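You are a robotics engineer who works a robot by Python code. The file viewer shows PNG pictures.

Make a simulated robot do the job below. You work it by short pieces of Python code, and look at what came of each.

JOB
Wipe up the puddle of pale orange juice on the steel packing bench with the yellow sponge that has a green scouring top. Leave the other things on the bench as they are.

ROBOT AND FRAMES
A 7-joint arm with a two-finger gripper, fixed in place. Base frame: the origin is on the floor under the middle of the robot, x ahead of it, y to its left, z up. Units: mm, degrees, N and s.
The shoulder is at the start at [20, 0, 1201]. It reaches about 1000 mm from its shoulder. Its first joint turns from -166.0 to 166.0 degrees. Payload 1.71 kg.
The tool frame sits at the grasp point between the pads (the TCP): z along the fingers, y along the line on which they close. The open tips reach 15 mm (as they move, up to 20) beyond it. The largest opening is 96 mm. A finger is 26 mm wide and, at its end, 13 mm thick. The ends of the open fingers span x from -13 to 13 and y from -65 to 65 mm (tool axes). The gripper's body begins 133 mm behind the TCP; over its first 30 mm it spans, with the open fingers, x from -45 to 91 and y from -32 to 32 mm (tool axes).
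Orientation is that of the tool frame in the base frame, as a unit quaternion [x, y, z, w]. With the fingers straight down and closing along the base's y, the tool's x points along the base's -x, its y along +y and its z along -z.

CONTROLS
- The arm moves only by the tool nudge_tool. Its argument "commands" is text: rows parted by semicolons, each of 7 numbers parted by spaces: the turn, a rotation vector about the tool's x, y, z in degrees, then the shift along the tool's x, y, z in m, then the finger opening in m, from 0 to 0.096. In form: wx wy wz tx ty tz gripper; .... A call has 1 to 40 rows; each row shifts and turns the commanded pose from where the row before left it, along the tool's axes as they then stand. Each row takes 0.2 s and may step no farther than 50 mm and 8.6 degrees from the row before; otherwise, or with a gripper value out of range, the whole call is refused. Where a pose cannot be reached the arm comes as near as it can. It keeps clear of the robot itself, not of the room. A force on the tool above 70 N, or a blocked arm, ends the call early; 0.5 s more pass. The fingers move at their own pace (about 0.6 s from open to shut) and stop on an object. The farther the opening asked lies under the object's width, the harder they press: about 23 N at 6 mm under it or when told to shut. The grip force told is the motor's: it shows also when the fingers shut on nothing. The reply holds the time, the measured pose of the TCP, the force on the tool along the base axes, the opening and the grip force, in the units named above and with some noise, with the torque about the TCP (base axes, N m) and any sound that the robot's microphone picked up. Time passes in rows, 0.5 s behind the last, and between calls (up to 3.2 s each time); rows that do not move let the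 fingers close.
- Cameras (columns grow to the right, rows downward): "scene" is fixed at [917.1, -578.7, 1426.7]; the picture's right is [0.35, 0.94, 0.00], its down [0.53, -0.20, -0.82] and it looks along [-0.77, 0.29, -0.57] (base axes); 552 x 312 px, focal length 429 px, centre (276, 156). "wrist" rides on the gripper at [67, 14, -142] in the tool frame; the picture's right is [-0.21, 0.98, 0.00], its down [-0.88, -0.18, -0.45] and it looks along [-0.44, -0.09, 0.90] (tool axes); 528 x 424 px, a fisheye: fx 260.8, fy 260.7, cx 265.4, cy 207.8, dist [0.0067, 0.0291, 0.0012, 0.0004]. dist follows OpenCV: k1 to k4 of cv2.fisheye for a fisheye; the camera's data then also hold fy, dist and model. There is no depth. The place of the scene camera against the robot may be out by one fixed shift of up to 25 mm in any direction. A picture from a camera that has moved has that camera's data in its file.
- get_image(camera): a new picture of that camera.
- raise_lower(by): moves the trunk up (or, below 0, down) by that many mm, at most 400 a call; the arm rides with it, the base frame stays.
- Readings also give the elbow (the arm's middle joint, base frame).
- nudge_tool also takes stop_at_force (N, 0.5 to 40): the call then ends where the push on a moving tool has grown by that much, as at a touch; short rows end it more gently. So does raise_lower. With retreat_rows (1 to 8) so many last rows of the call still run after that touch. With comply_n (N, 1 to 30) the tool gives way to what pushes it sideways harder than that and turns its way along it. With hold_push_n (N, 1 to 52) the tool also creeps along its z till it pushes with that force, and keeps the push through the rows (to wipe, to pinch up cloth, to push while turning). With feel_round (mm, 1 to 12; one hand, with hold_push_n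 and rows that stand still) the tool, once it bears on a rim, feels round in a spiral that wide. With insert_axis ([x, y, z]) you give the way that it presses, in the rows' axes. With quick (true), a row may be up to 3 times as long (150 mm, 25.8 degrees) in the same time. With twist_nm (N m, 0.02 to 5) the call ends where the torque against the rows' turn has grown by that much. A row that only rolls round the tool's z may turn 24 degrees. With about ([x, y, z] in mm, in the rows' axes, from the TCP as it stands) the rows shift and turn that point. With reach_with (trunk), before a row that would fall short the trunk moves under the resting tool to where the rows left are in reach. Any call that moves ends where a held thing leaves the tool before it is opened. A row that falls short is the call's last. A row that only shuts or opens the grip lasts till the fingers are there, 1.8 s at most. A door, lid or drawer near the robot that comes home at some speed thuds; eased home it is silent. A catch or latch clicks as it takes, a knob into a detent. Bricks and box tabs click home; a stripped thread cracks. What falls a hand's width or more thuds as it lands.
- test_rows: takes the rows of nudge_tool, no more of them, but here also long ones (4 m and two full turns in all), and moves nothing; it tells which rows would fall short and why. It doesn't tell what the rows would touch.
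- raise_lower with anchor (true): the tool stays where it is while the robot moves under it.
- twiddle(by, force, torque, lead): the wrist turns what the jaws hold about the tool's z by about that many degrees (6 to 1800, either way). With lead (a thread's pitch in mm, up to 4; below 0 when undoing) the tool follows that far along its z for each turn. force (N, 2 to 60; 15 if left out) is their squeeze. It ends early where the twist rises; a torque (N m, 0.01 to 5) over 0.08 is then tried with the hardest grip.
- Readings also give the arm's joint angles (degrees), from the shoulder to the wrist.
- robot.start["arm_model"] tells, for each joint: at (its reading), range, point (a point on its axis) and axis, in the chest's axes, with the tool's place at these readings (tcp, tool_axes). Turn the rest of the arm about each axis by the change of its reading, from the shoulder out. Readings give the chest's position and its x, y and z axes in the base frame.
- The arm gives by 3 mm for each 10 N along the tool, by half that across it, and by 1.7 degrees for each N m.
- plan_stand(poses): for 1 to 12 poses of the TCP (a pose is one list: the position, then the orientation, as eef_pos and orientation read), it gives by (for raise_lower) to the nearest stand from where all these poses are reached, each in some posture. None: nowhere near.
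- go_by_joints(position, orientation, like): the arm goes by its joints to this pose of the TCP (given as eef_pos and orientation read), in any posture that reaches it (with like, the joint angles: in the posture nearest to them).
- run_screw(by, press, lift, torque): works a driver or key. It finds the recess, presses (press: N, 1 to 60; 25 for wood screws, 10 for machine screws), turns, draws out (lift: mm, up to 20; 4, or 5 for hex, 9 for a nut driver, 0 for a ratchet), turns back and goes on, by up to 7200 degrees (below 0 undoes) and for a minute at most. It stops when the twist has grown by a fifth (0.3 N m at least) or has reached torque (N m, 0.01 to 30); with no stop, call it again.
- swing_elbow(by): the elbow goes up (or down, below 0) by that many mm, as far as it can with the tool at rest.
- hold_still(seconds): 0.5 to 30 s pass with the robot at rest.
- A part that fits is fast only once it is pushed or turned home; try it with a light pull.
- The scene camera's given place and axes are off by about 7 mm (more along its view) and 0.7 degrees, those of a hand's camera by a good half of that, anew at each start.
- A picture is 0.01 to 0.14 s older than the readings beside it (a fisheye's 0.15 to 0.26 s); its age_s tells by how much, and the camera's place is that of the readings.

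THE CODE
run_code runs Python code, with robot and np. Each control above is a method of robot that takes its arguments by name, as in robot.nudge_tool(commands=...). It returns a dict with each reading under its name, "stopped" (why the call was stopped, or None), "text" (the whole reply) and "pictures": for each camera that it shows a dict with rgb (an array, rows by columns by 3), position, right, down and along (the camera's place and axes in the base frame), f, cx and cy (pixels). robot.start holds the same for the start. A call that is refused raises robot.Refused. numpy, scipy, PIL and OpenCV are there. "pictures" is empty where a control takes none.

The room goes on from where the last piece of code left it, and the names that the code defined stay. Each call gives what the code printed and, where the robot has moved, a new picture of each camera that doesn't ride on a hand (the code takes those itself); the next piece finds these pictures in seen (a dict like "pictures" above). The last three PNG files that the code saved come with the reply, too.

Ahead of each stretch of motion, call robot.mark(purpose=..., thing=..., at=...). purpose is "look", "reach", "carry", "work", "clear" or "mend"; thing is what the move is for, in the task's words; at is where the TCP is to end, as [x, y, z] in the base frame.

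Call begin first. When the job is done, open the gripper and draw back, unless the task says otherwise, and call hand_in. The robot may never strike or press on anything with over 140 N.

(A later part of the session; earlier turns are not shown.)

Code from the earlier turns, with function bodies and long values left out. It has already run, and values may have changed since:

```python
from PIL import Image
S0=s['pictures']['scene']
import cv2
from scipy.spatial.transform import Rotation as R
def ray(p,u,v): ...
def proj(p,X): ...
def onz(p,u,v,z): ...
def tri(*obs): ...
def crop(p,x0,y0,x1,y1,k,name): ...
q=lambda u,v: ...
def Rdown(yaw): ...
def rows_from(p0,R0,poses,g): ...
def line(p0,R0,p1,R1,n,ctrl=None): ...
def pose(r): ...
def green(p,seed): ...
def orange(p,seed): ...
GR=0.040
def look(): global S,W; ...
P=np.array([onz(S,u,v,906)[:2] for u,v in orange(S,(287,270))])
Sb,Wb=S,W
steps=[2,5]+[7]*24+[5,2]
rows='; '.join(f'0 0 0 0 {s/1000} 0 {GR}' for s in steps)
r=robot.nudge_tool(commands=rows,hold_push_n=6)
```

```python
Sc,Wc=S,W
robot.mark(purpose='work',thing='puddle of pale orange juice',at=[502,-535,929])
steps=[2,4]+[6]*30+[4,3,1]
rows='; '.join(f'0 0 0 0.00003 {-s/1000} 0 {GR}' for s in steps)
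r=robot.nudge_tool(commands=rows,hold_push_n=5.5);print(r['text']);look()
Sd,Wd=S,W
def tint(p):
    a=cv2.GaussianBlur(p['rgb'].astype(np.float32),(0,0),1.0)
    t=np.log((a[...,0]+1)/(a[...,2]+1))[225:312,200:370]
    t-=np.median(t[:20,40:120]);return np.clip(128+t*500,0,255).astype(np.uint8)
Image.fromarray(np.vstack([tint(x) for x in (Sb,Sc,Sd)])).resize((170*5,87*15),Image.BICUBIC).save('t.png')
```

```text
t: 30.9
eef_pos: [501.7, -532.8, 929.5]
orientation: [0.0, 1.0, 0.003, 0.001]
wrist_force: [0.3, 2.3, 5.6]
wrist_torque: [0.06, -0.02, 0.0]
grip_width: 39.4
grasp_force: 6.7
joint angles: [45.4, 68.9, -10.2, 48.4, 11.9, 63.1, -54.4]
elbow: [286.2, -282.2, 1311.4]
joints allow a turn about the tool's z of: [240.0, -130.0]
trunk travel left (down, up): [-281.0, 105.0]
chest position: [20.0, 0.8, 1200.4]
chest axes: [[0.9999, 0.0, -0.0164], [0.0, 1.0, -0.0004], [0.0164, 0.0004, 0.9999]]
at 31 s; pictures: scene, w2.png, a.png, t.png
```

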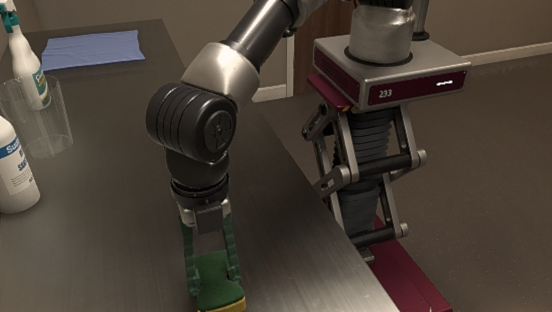

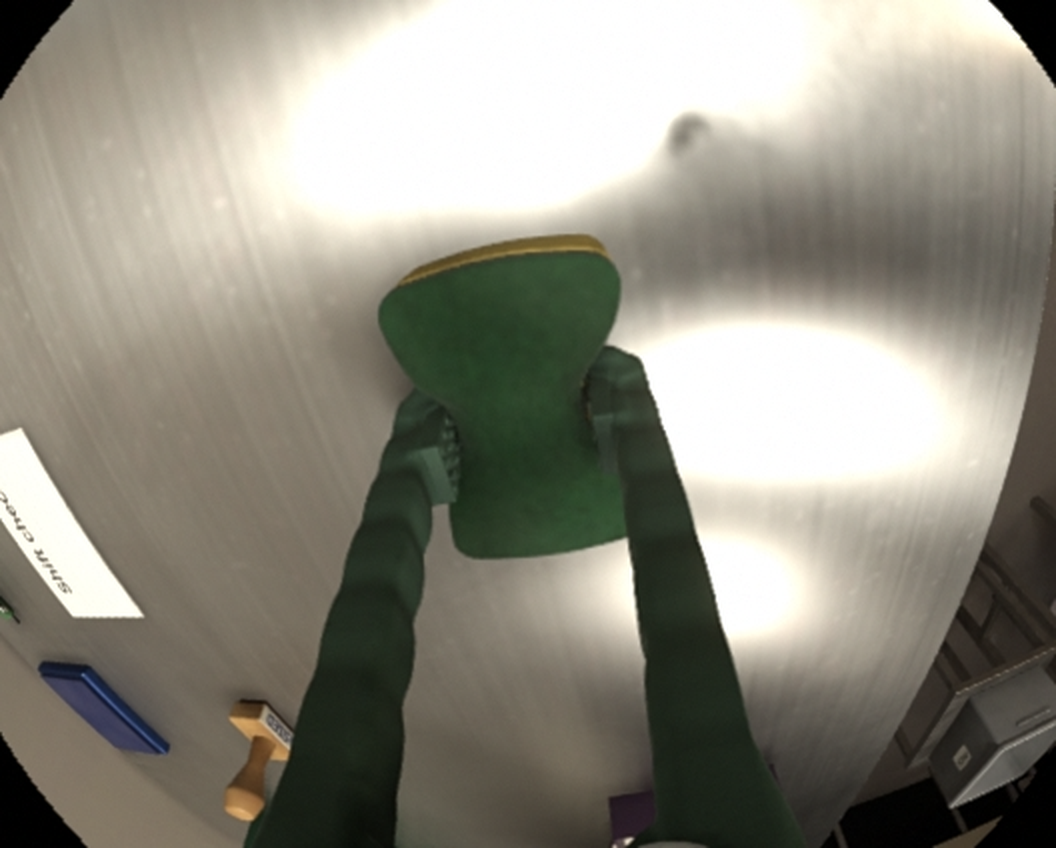

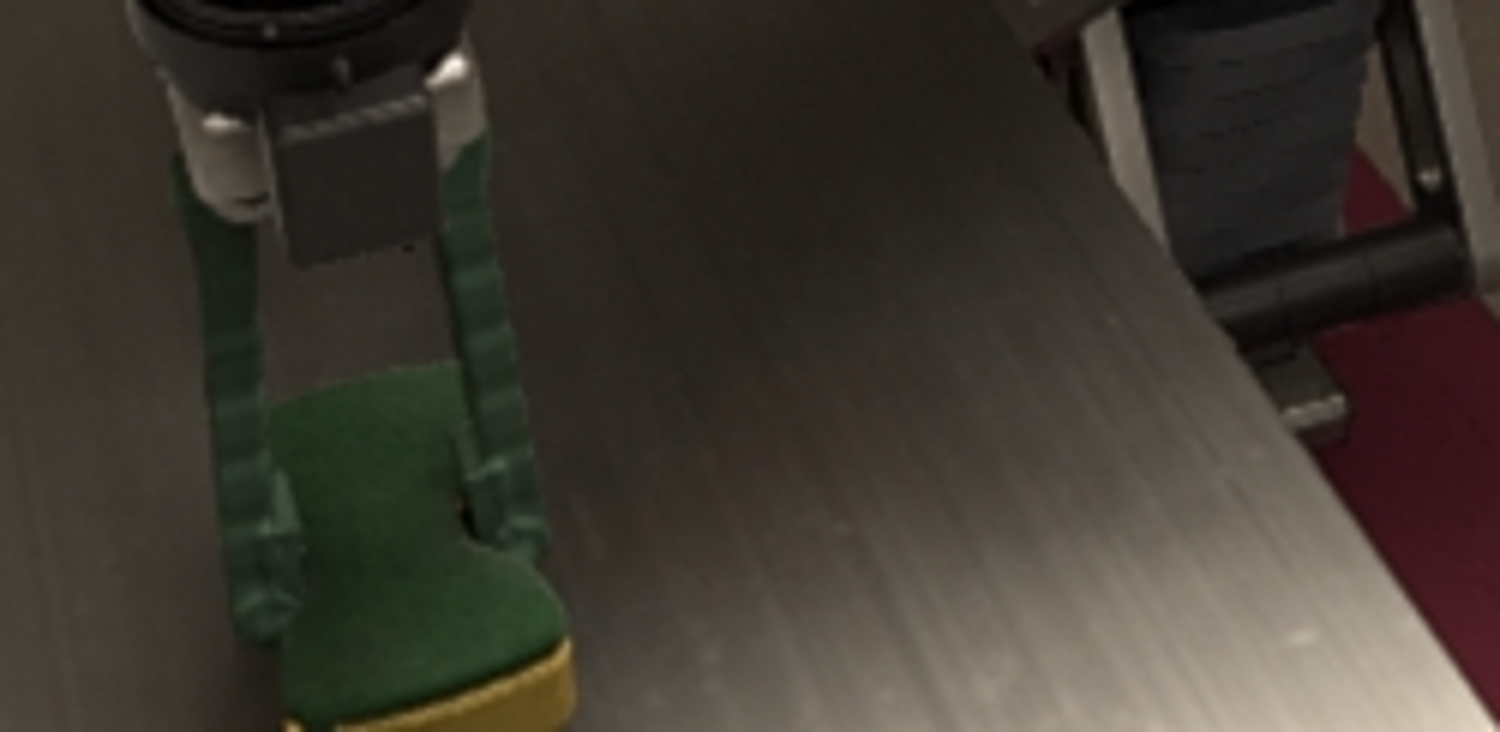

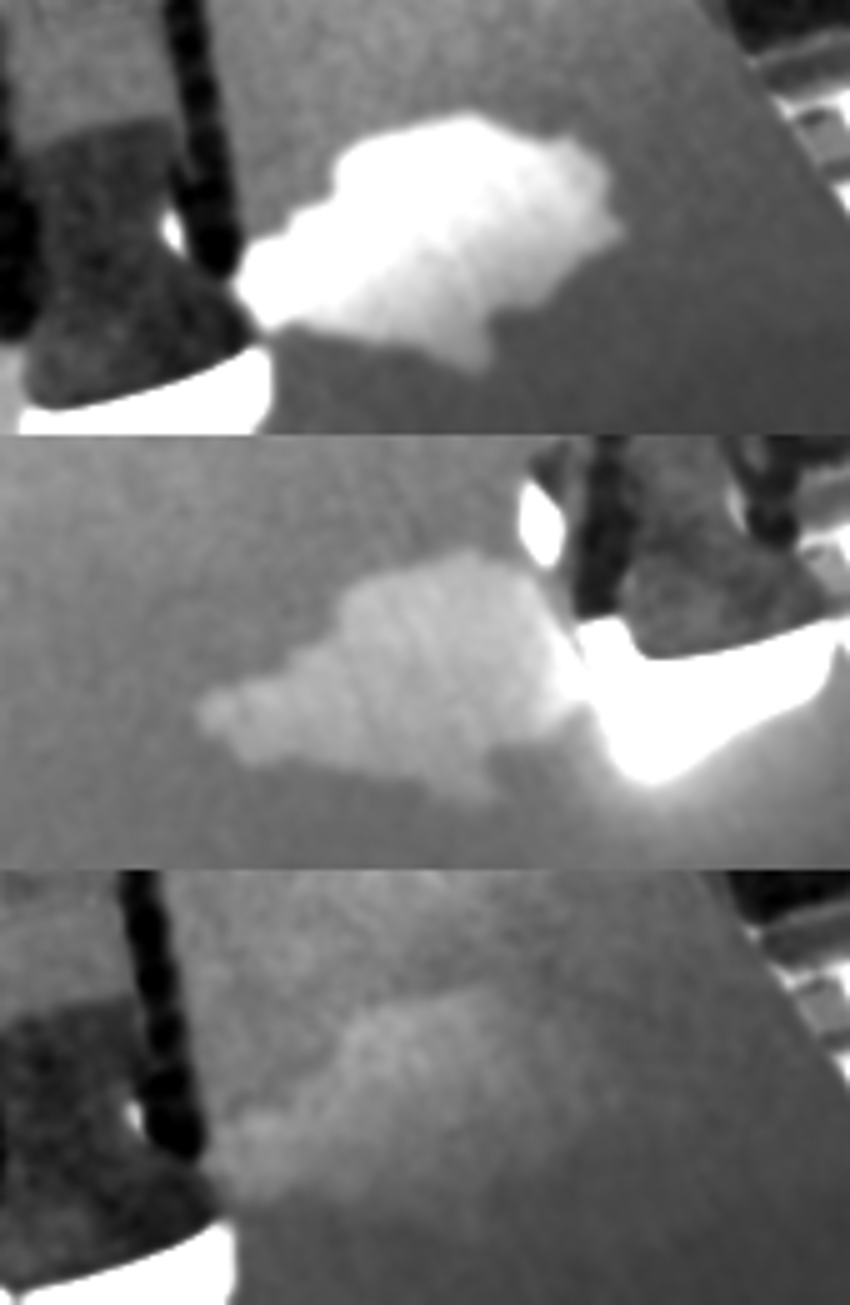

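```python
robot.mark(purpose='work',thing='puddle of pale orange juice',at=[502,-343,929])
steps=[3,6]+[8]*22+[5,2]
r=robot.nudge_tool(commands='; '.join(f'0 0 0 0 {s/1000} 0 {GR}' for s in steps),hold_push_n=5.5);print(r['text'])
Se=robot.get_image(camera='scene')['pictures']['scene']
if r['stopped'] is None:
    robot.mark(purpose='work',thing='puddle of pale orange juice',at=[502,-540,929])
    steps=[3,6]+[8]*23+[5,2]
    r=robot.nudge_tool(commands='; '.join(f'0 0 0 0.00003 {-s/1000} 0 {GR}' for s in steps),hold_push_n=5);print(r['text'])
look();Sf=S
Image.fromarray(np.vstack([tint(x) for x in (Sd,Se,Sf)])).resize((170*5,87*15),Image.BICUBIC).save('t.png')
```

```text
t: 36.5
eef_pos: [502.4, -344.6, 928.6]
orientation: [0.001, 1.0, 0.0, 0.002]
wrist_force: [0.1, -1.4, 4.4]
wrist_torque: [-0.09, 0.0, 0.0]
grip_width: 39.4
grasp_force: 7.5
joint angles: [30.6, 50.3, -9.3, 90.7, 12.4, 39.0, -46.0]
elbow: [304.9, -176.4, 1428.6]
joints allow a turn about the tool's z of: [250.0, -180.0]
trunk travel left (down, up): [-281.0, 105.0]
chest position: [19.9, 0.2, 1200.4]
chest axes: [[0.9999, 0.0, -0.0163], [0.0, 1.0, 0.0001], [0.0163, -0.0001, 0.9999]]
t: 42.2
eef_pos: [502.3, -542.0, 929.3]
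orientation: [0.001, 1.0, 0.003, 0.001]
wrist_force: [0.5, 3.4, 5.0]
wrist_torque: [0.04, -0.01, -0.03]
grip_width: 39.4
grasp_force: 6.1
joint angles: [46.6, 70.2, -8.6, 45.1, 10.2, 64.9, -53.7]
elbow: [286.1, -285.0, 1297.4]
joints allow a turn about the tool's z of: [240.0, -130.0]
trunk travel left (down, up): [-281.0, 105.0]
chest position: [20.0, 0.8, 1200.4]
chest axes: [[0.9999, 0.0, -0.0164], [0.0, 1.0, -0.0004], [0.0164, 0.0004, 0.9999]]
at 42 s; pictures: scene, w2.png, a.png, t.png
```

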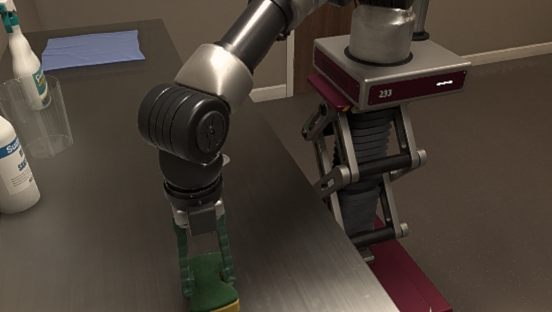

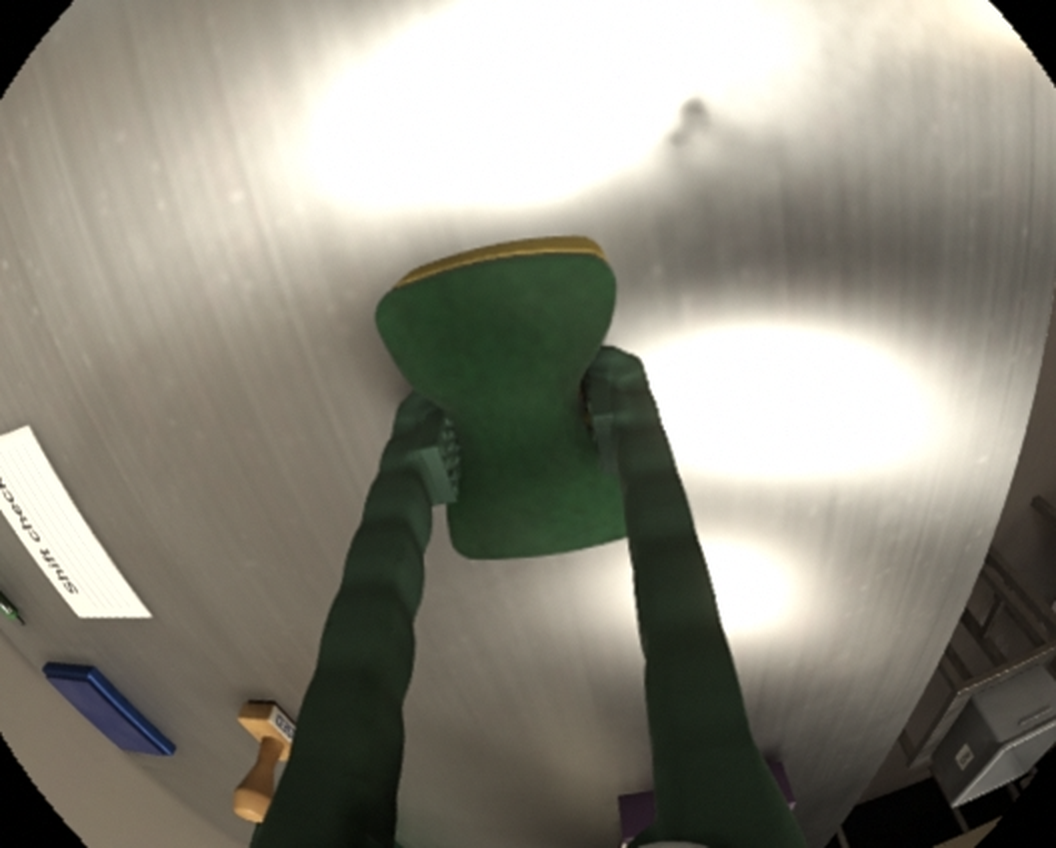

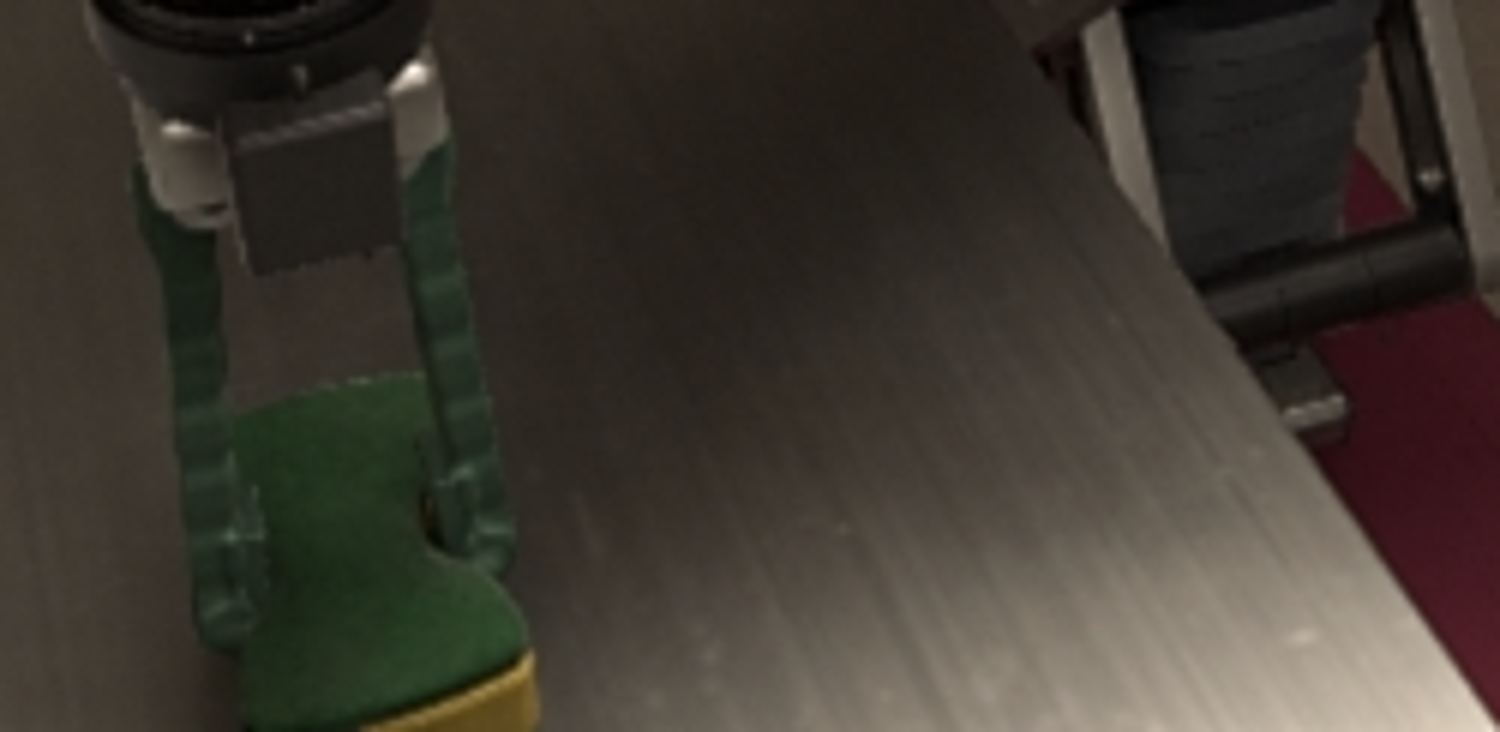

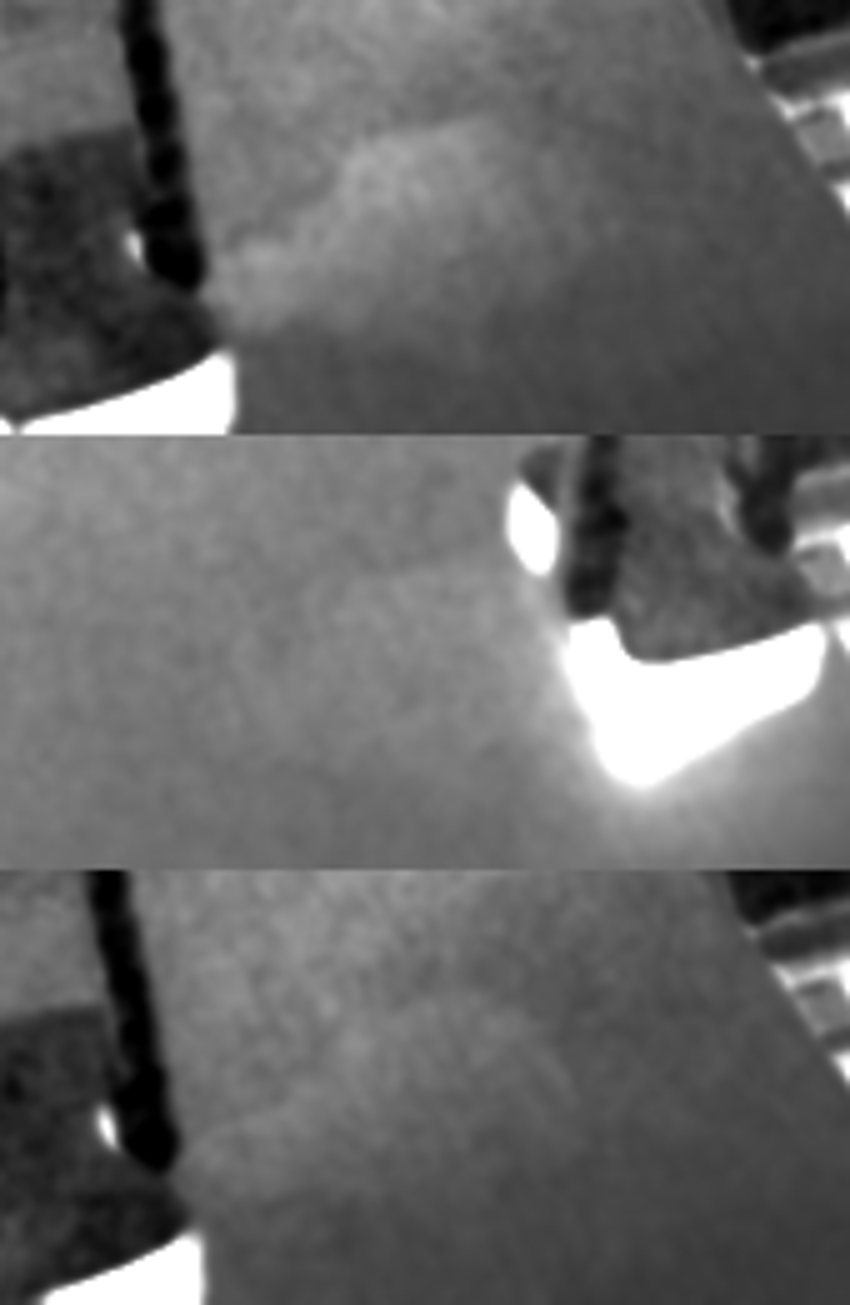

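```python
def avg(cam,n=12):
    ps=[robot.get_image(camera=cam)['pictures'][cam] for i in range(n)]
    o=dict(ps[0]);o['rgb']=np.mean([x['rgb'].astype(np.float32) for x in ps],0);return o
Sf=avg('scene')
m=np.zeros((312,552),np.uint8);cv2.fillPoly(m,[orange(S0,(287,270))],1)
inner=cv2.erode(m,np.ones((5,5)))>0;ring=(cv2.dilate(m,np.ones((27,27)))>0)&~(cv2.dilate(m,np.ones((15,15)))>0)
yy,xx=np.mgrid[:312,:552];sel=(xx>256)&(xx<298)
for nm,x in zip('0 1 2 3 4 5'.split(),(S0,Sb,Sc,Sd,Se,Sf)):
    a=(x['rgb'].astype(float)/255)**2.2
    F=np.stack([a[...,2],np.ones_like(xx),xx-280,yy-270],-1)
    c=np.linalg.lstsq(F[ring&sel],a[...,0][ring&sel],rcond=None)[0];d=a[...,0]-F@c
    print(nm,round(d[inner&sel].mean(),4),round(d[ring&sel].std(),4))
Image.fromarray(np.clip(128+cv2.GaussianBlur(d,(0,0),.8)[225:312,200:370]*20000,0,255).astype(np.uint8)).resize((170*7,87*7),Image.BICUBIC).save('t.png')
```

```text
0 0.3185 0.0018
1 0.0261 0.0056
2 0.0081 0.002
3 0.0054 0.002
4 0.0008 0.0015
5 0.0032 0.0009
at 42 s; pictures: t.png
```

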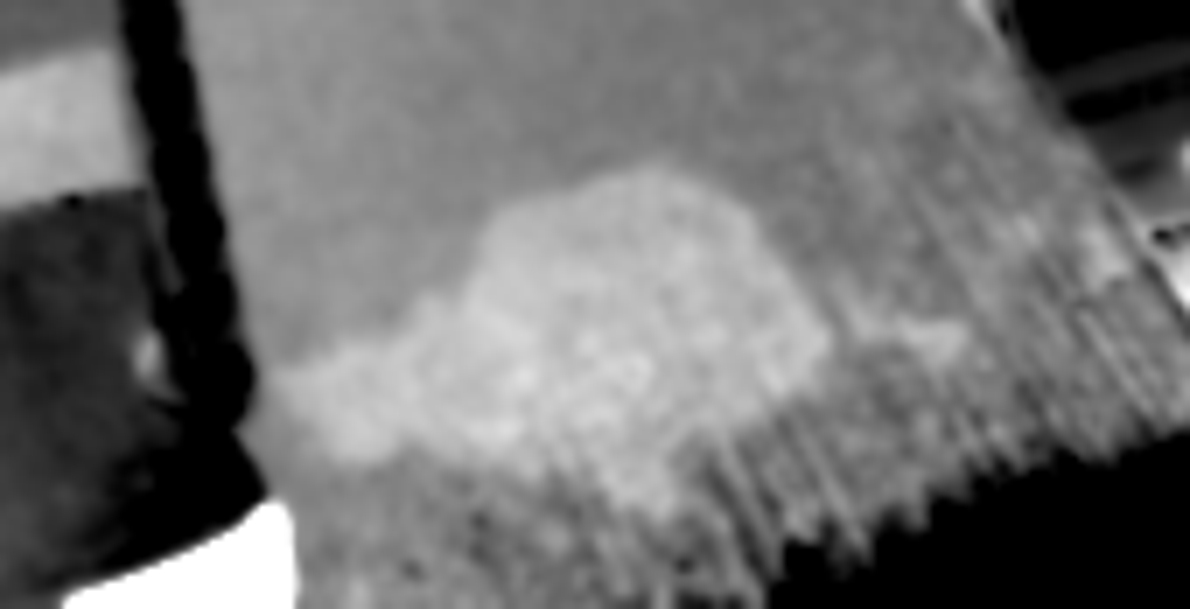

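```python
robot.mark(purpose='work',thing='puddle of pale orange juice',at=[502,-345,928])
steps=[2,4]+[5.5]*34+[3,1]
r=robot.nudge_tool(commands='; '.join(f'0 0 0 0 {s/1000} 0 {GR}' for s in steps),hold_push_n=6);print(r['text'])
look()
def resid(x,name):
    a=(x['rgb'].astype(float)/255)**2.2
    F=np.stack([a[...,2],a[...,1],np.ones_like(xx),xx-280,yy-270],-1)
    c=np.linalg.lstsq(F[ring&sel],a[...,0][ring&sel],rcond=None)[0];d=a[...,0]-F@c
    print(round(d[inner&sel].mean(),4),round(d[ring&sel].std(),4))
    return np.clip(128+cv2.GaussianBlur(d,(0,0),.8)[225:312,180:370]*30000,0,255).astype(np.uint8)
Sg=avg('scene')
Image.fromarray(np.vstack([resid(Sf,''),resid(Sg,'')])).resize((190*6,174*6),Image.BICUBIC).save('t.png')
```

```text
t: 50.3
eef_pos: [503.8, -347.1, 928.8]
orientation: [0.001, 1.0, -0.001, 0.001]
wrist_force: [-0.9, -2.2, 5.7]
wrist_torque: [-0.09, 0.04, 0.01]
grip_width: 39.4
grasp_force: 6.7
joint angles: [31.7, 50.4, -7.8, 90.3, 10.6, 39.1, -44.8]
elbow: [302.1, -179.5, 1427.4]
joints allow a turn about the tool's z of: [250.0, -180.0]
trunk travel left (down, up): [-281.0, 105.0]
chest position: [19.9, 0.3, 1200.4]
chest axes: [[0.9999, 0.0, -0.0163], [0.0, 1.0, 0.0001], [0.0163, -0.0001, 0.9999]]
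0.003 0.0007
0.002 0.0006
at 50 s; pictures: scene, w2.png, a.png, t.png
```

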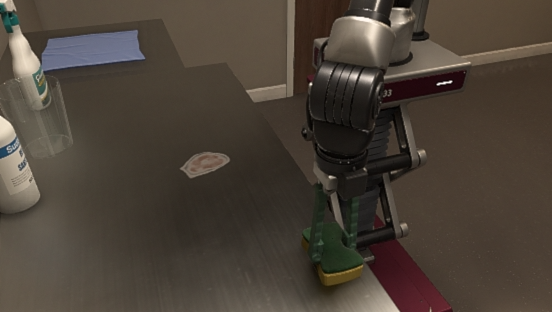

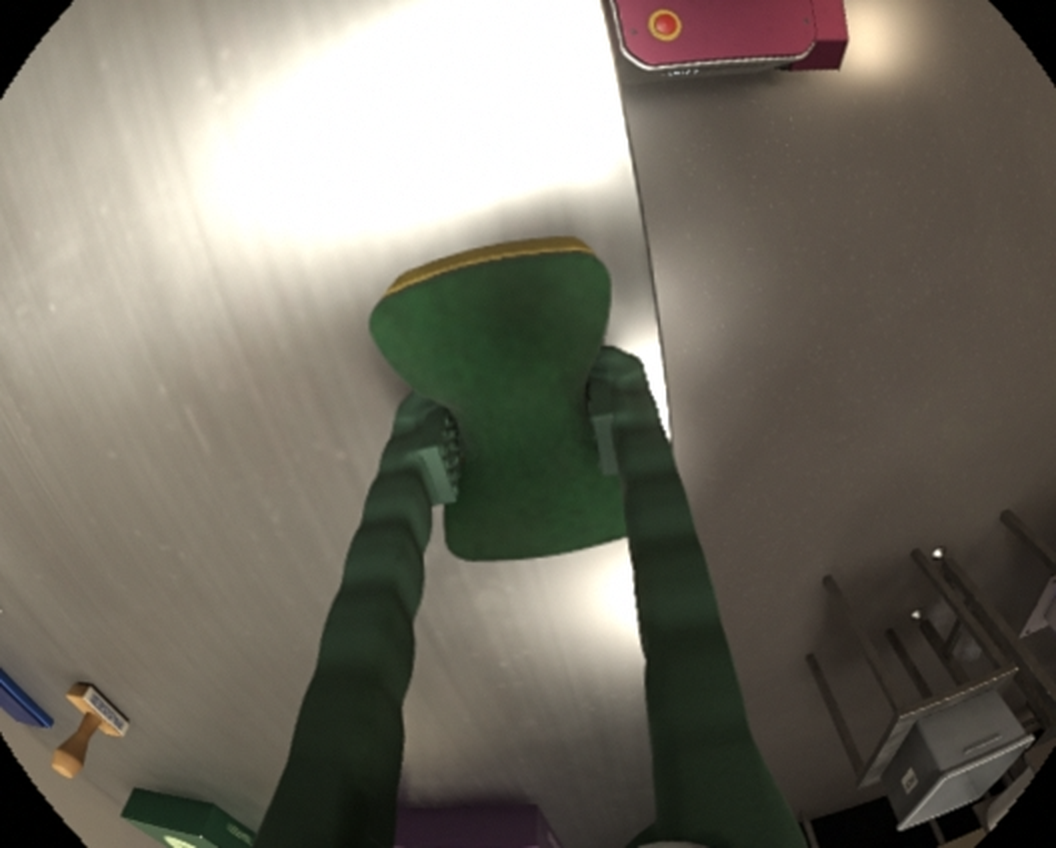

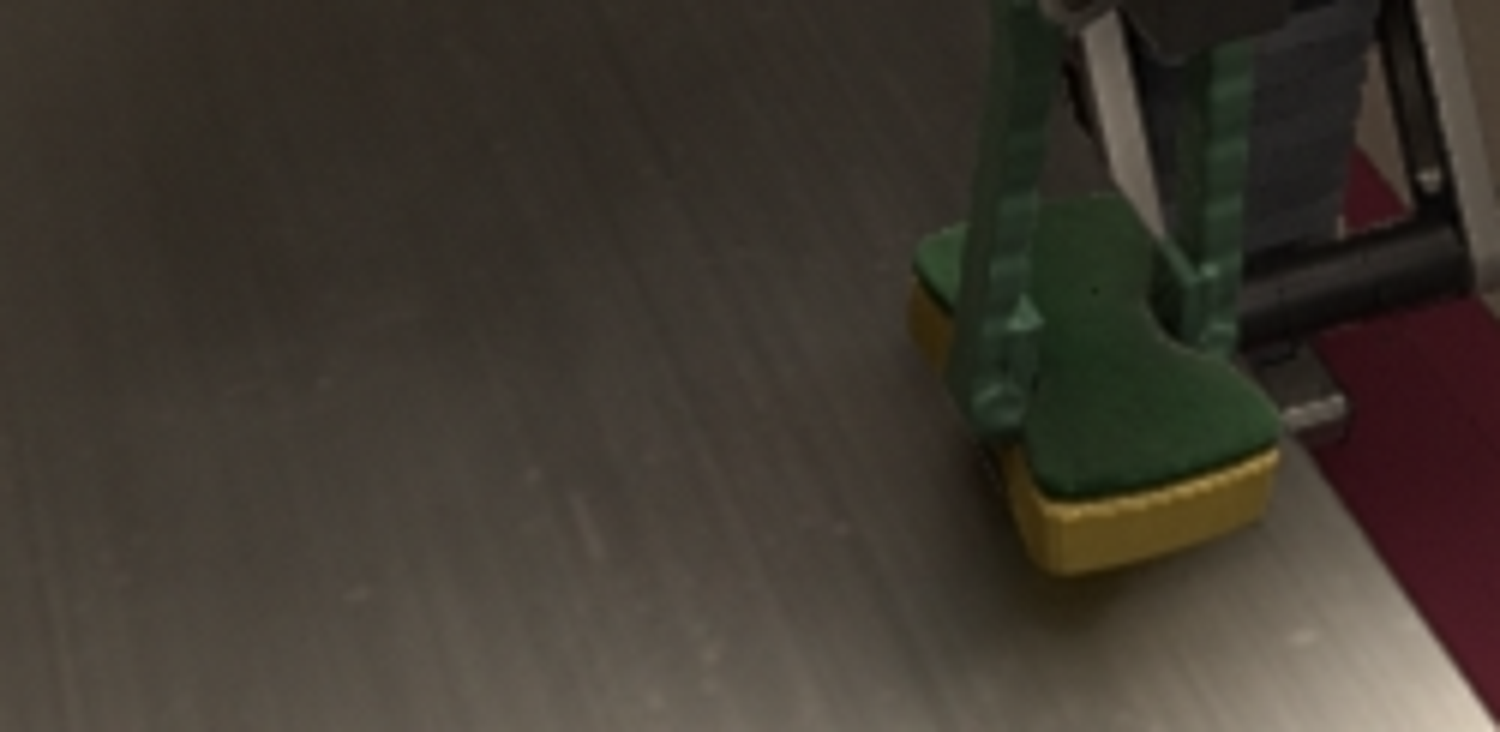

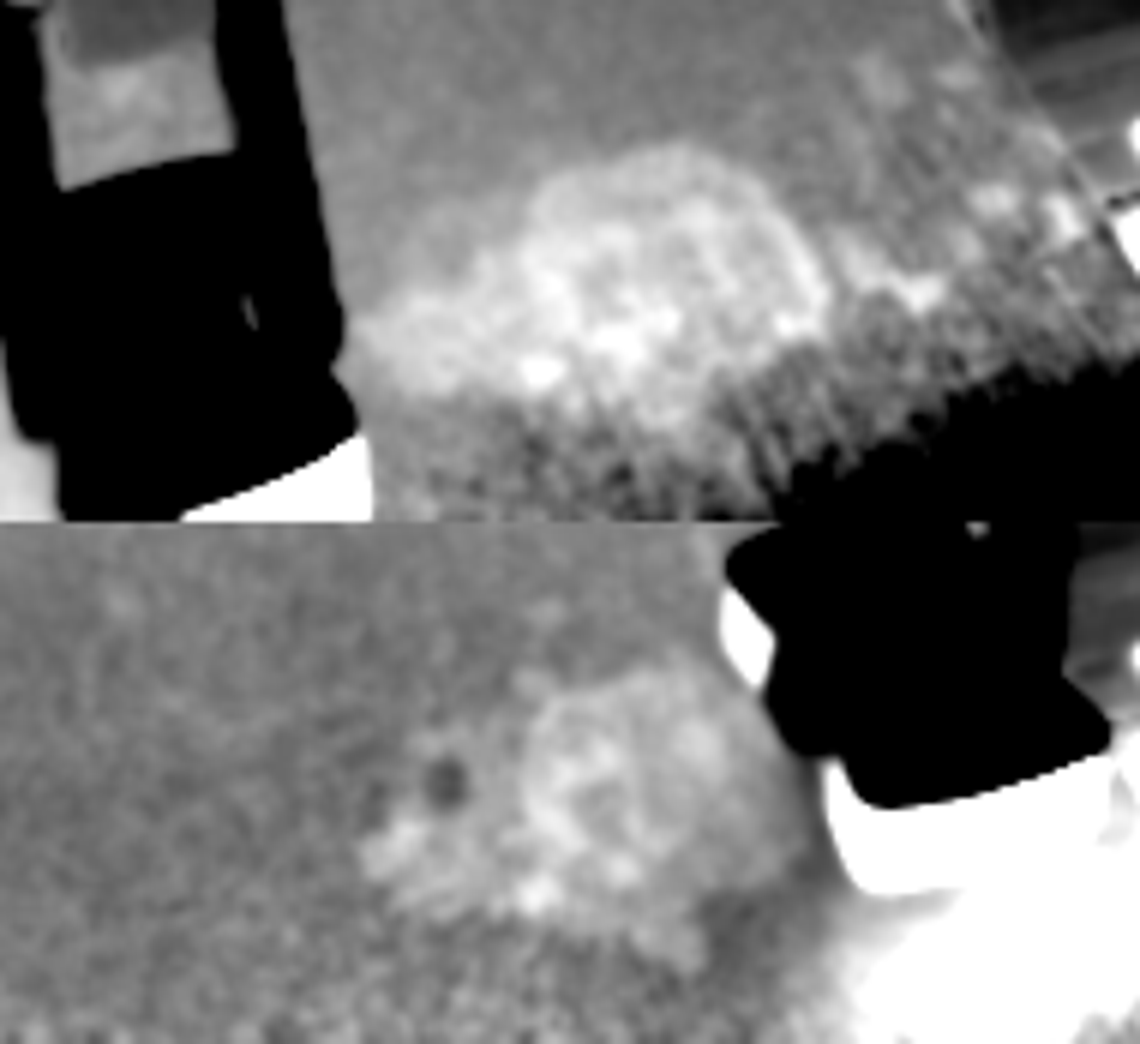

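```python
robot.mark(purpose='work',thing='puddle of pale orange juice',at=[501,-538,929])
steps=[2,5]+[7]*25+[5,3,1]
r=robot.nudge_tool(commands='; '.join(f'0 0 0 0.00004 {-s/1000} 0 {GR}' for s in steps),hold_push_n=5);print(r['text'])
look()
Sh=avg('scene')
Image.fromarray(np.vstack([resid(Sf,''),resid(Sh,'')])).resize((190*6,174*6),Image.BICUBIC).save('t.png')
```

```text
t: 56.8
eef_pos: [503.3, -535.1, 929.9]
orientation: [0.001, 1.0, 0.004, 0.0]
wrist_force: [0.9, 3.0, 5.6]
wrist_torque: [0.1, 0.0, 0.0]
grip_width: 39.4
grasp_force: 6.8
joint angles: [46.7, 68.9, -7.2, 47.8, 8.7, 63.3, -53.1]
elbow: [284.9, -287.7, 1309.0]
joints allow a turn about the tool's z of: [240.0, -130.0]
trunk travel left (down, up): [-281.0, 105.0]
chest position: [20.0, 0.6, 1200.4]
chest axes: [[0.9999, 0.0, -0.0164], [0.0, 1.0, -0.0002], [0.0164, 0.0002, 0.9999]]
0.003 0.0007
0.0007 0.0004
at 57 s; pictures: scene, w2.png, a.png, t.png
```

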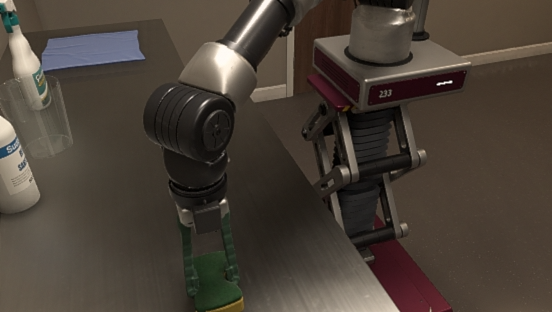

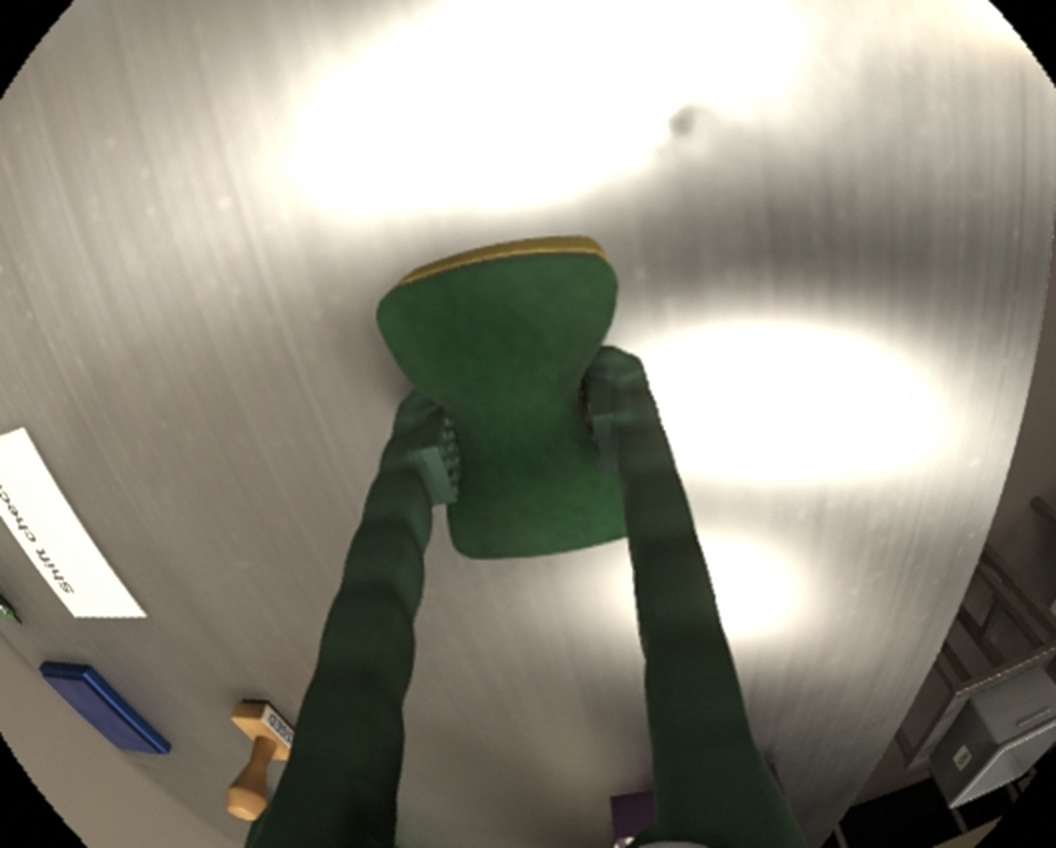

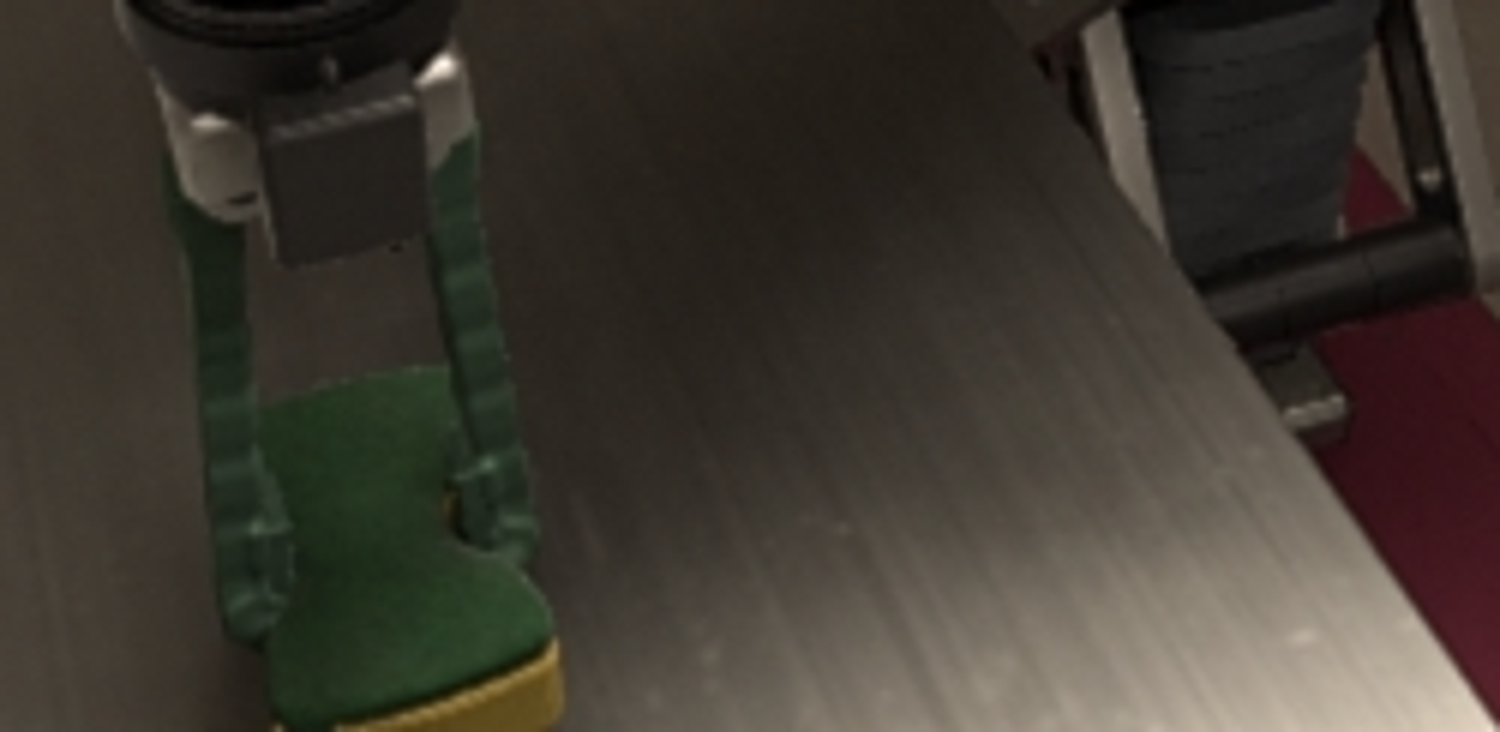

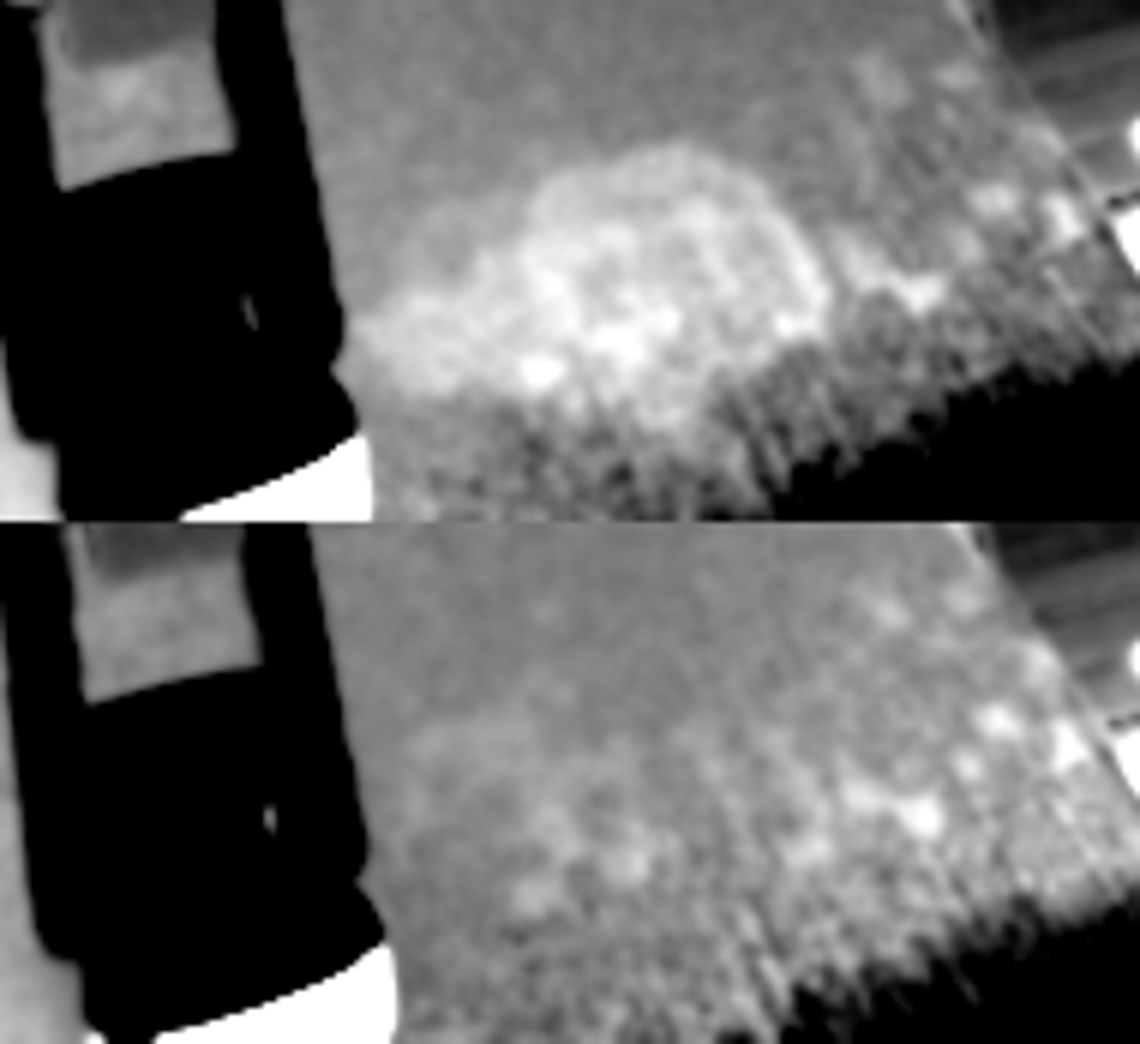

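```python
B=[411,-550,934]
p,Q=pose(r);n=12;poses=[]
P0=p;P1=p+[0,0,45];P2=np.array(B)+[0,0,40];P3=np.array(B,float)
for i in range(1,n+1):
    t=i/n;s=0.5*t+0.5*(1-np.cos(np.pi*t))/2
    pos=(1-s)**3*P0+3*s*(1-s)**2*P1+3*s*s*(1-s)*P2+s**3*P3
    poses.append((pos,Q*R.from_rotvec((Q.inv()*Rdown(61)).as_rotvec()*(3*t*t-2*t**3))))
robot.mark(purpose='carry',thing='yellow sponge with a green scouring top',at=B)
r=robot.nudge_tool(commands=rows_from(p,Q,poses,GR));print(r['text']);look()
```

```text
t: 59.6
eef_pos: [410.1, -551.2, 932.9]
orientation: [-0.507, 0.862, -0.006, 0.001]
wrist_force: [0.2, -0.3, 4.0]
wrist_torque: [0.01, 0.07, 0.02]
grip_width: 38.7
grasp_force: 6.5
joint angles: [58.9, 60.1, 5.5, 67.1, -5.0, 51.8, -114.0]
elbow: [210.3, -312.1, 1368.0]
joints allow a turn about the tool's z of: [320.0, -80.0]
trunk travel left (down, up): [-281.0, 105.0]
chest position: [20.2, 0.5, 1200.4]
chest axes: [[0.9999, 0.0, -0.0166], [0.0, 1.0, -0.0002], [0.0166, 0.0002, 0.9999]]
at 60 s; pictures: scene, w2.png, a.png
```

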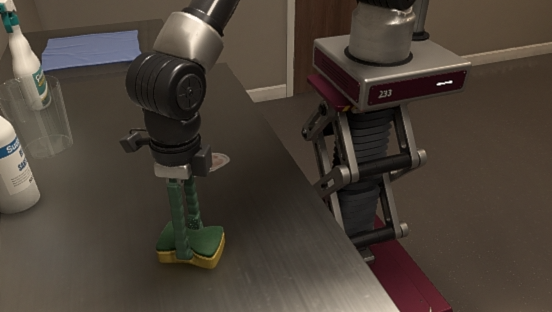

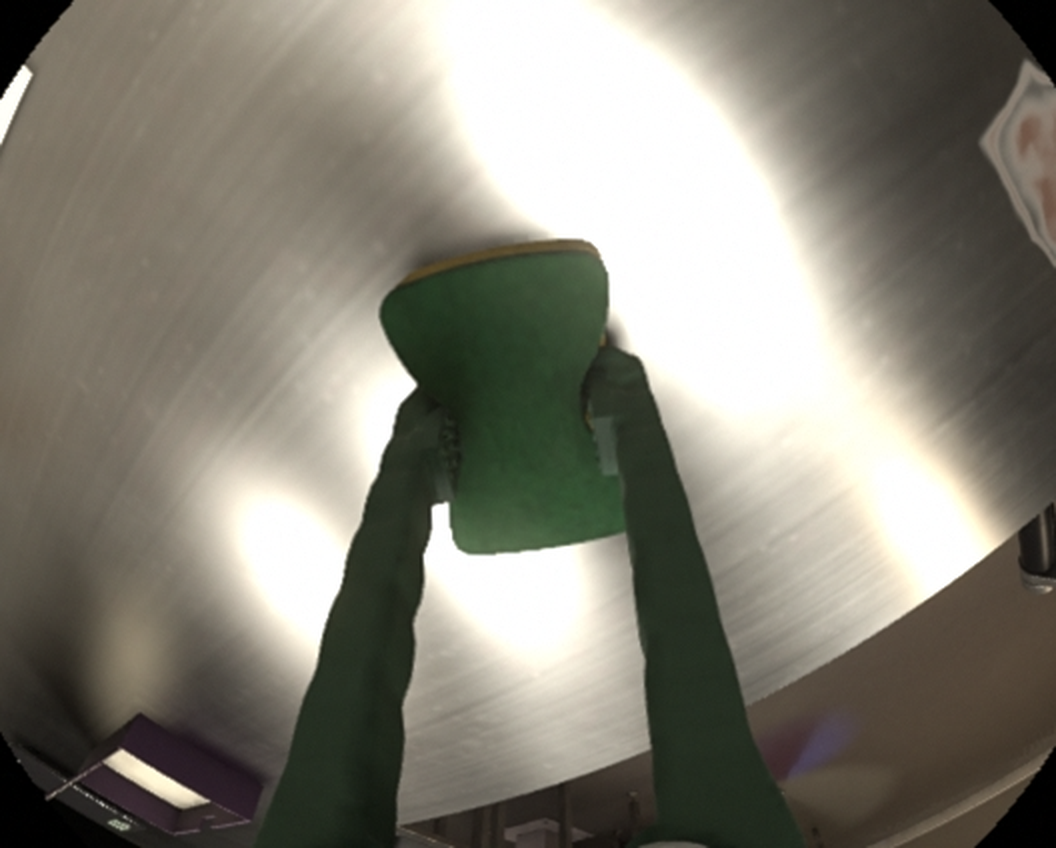

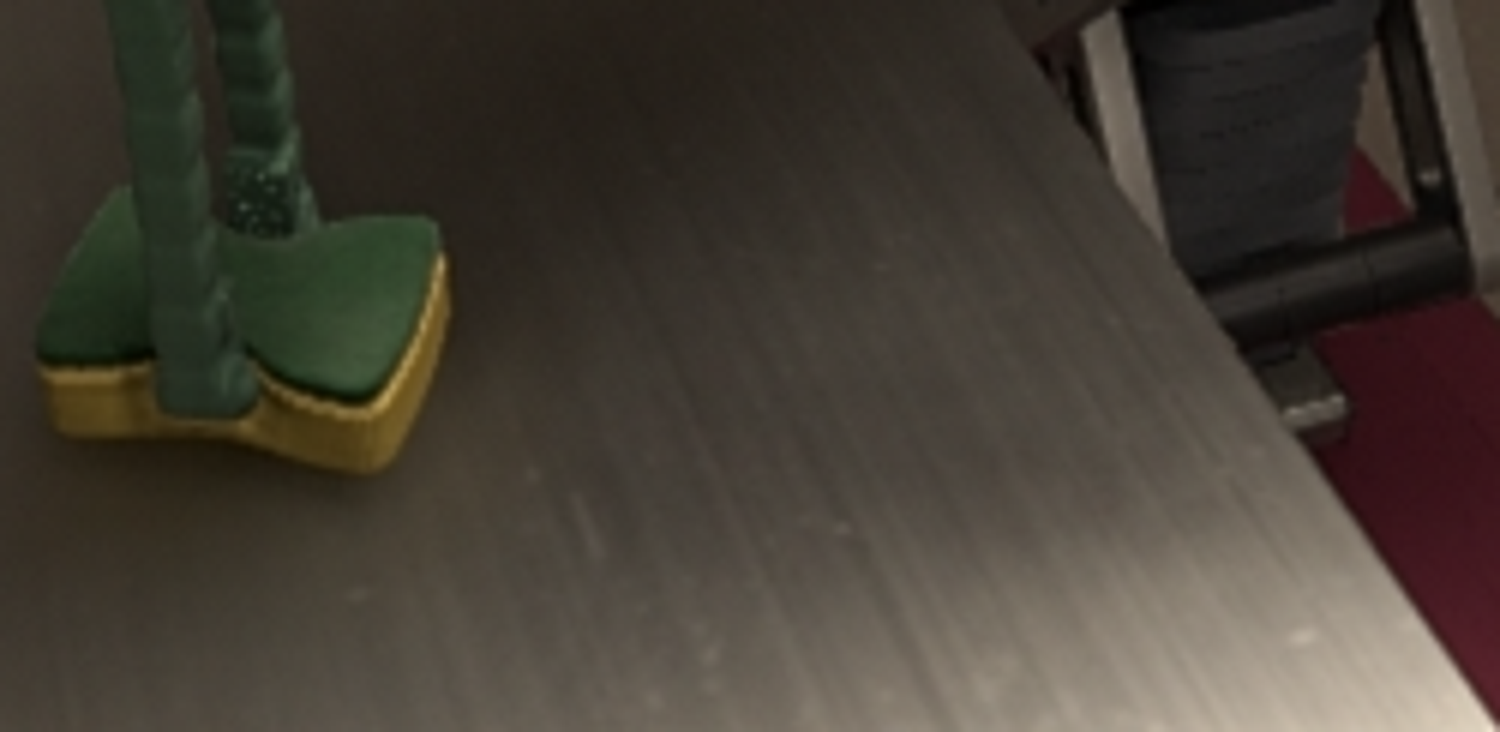

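```python
p,Q=pose(r);E=[400,-510,1090]
robot.mark(purpose='clear',thing='yellow sponge with a green scouring top',at=E)
rows='0 0 0 0 0 0 0.096; '+rows_from(p,Q,line(p,Q,E,Q,8,ctrl=p+[0,0,110]),0.096)
r=robot.nudge_tool(commands=rows);print(r['text']);look()
Image.fromarray(np.vstack([S0['rgb'],S['rgb']])).resize((1104,1248),Image.LANCZOS).save('t.png')
```

```text
t: 62.3
eef_pos: [400.4, -509.0, 1086.6]
orientation: [-0.508, 0.861, -0.003, 0.0]
wrist_force: [0.4, -0.1, -0.3]
wrist_torque: [-0.03, 0.01, 0.03]
grip_width: 95.5
grasp_force: 0.0
joint angles: [58.6, 43.1, 6.6, 73.9, -4.3, 62.3, -112.9]
elbow: [182.6, -254.9, 1469.4]
joints allow a turn about the tool's z of: [320.0, -80.0]
trunk travel left (down, up): [-281.0, 105.0]
chest position: [20.3, 0.2, 1200.4]
chest axes: [[0.9999, 0.0, -0.0167], [0.0, 1.0, 0.0002], [0.0167, -0.0002, 0.9999]]
at 62 s; pictures: scene, w2.png, a.png, t.png
```

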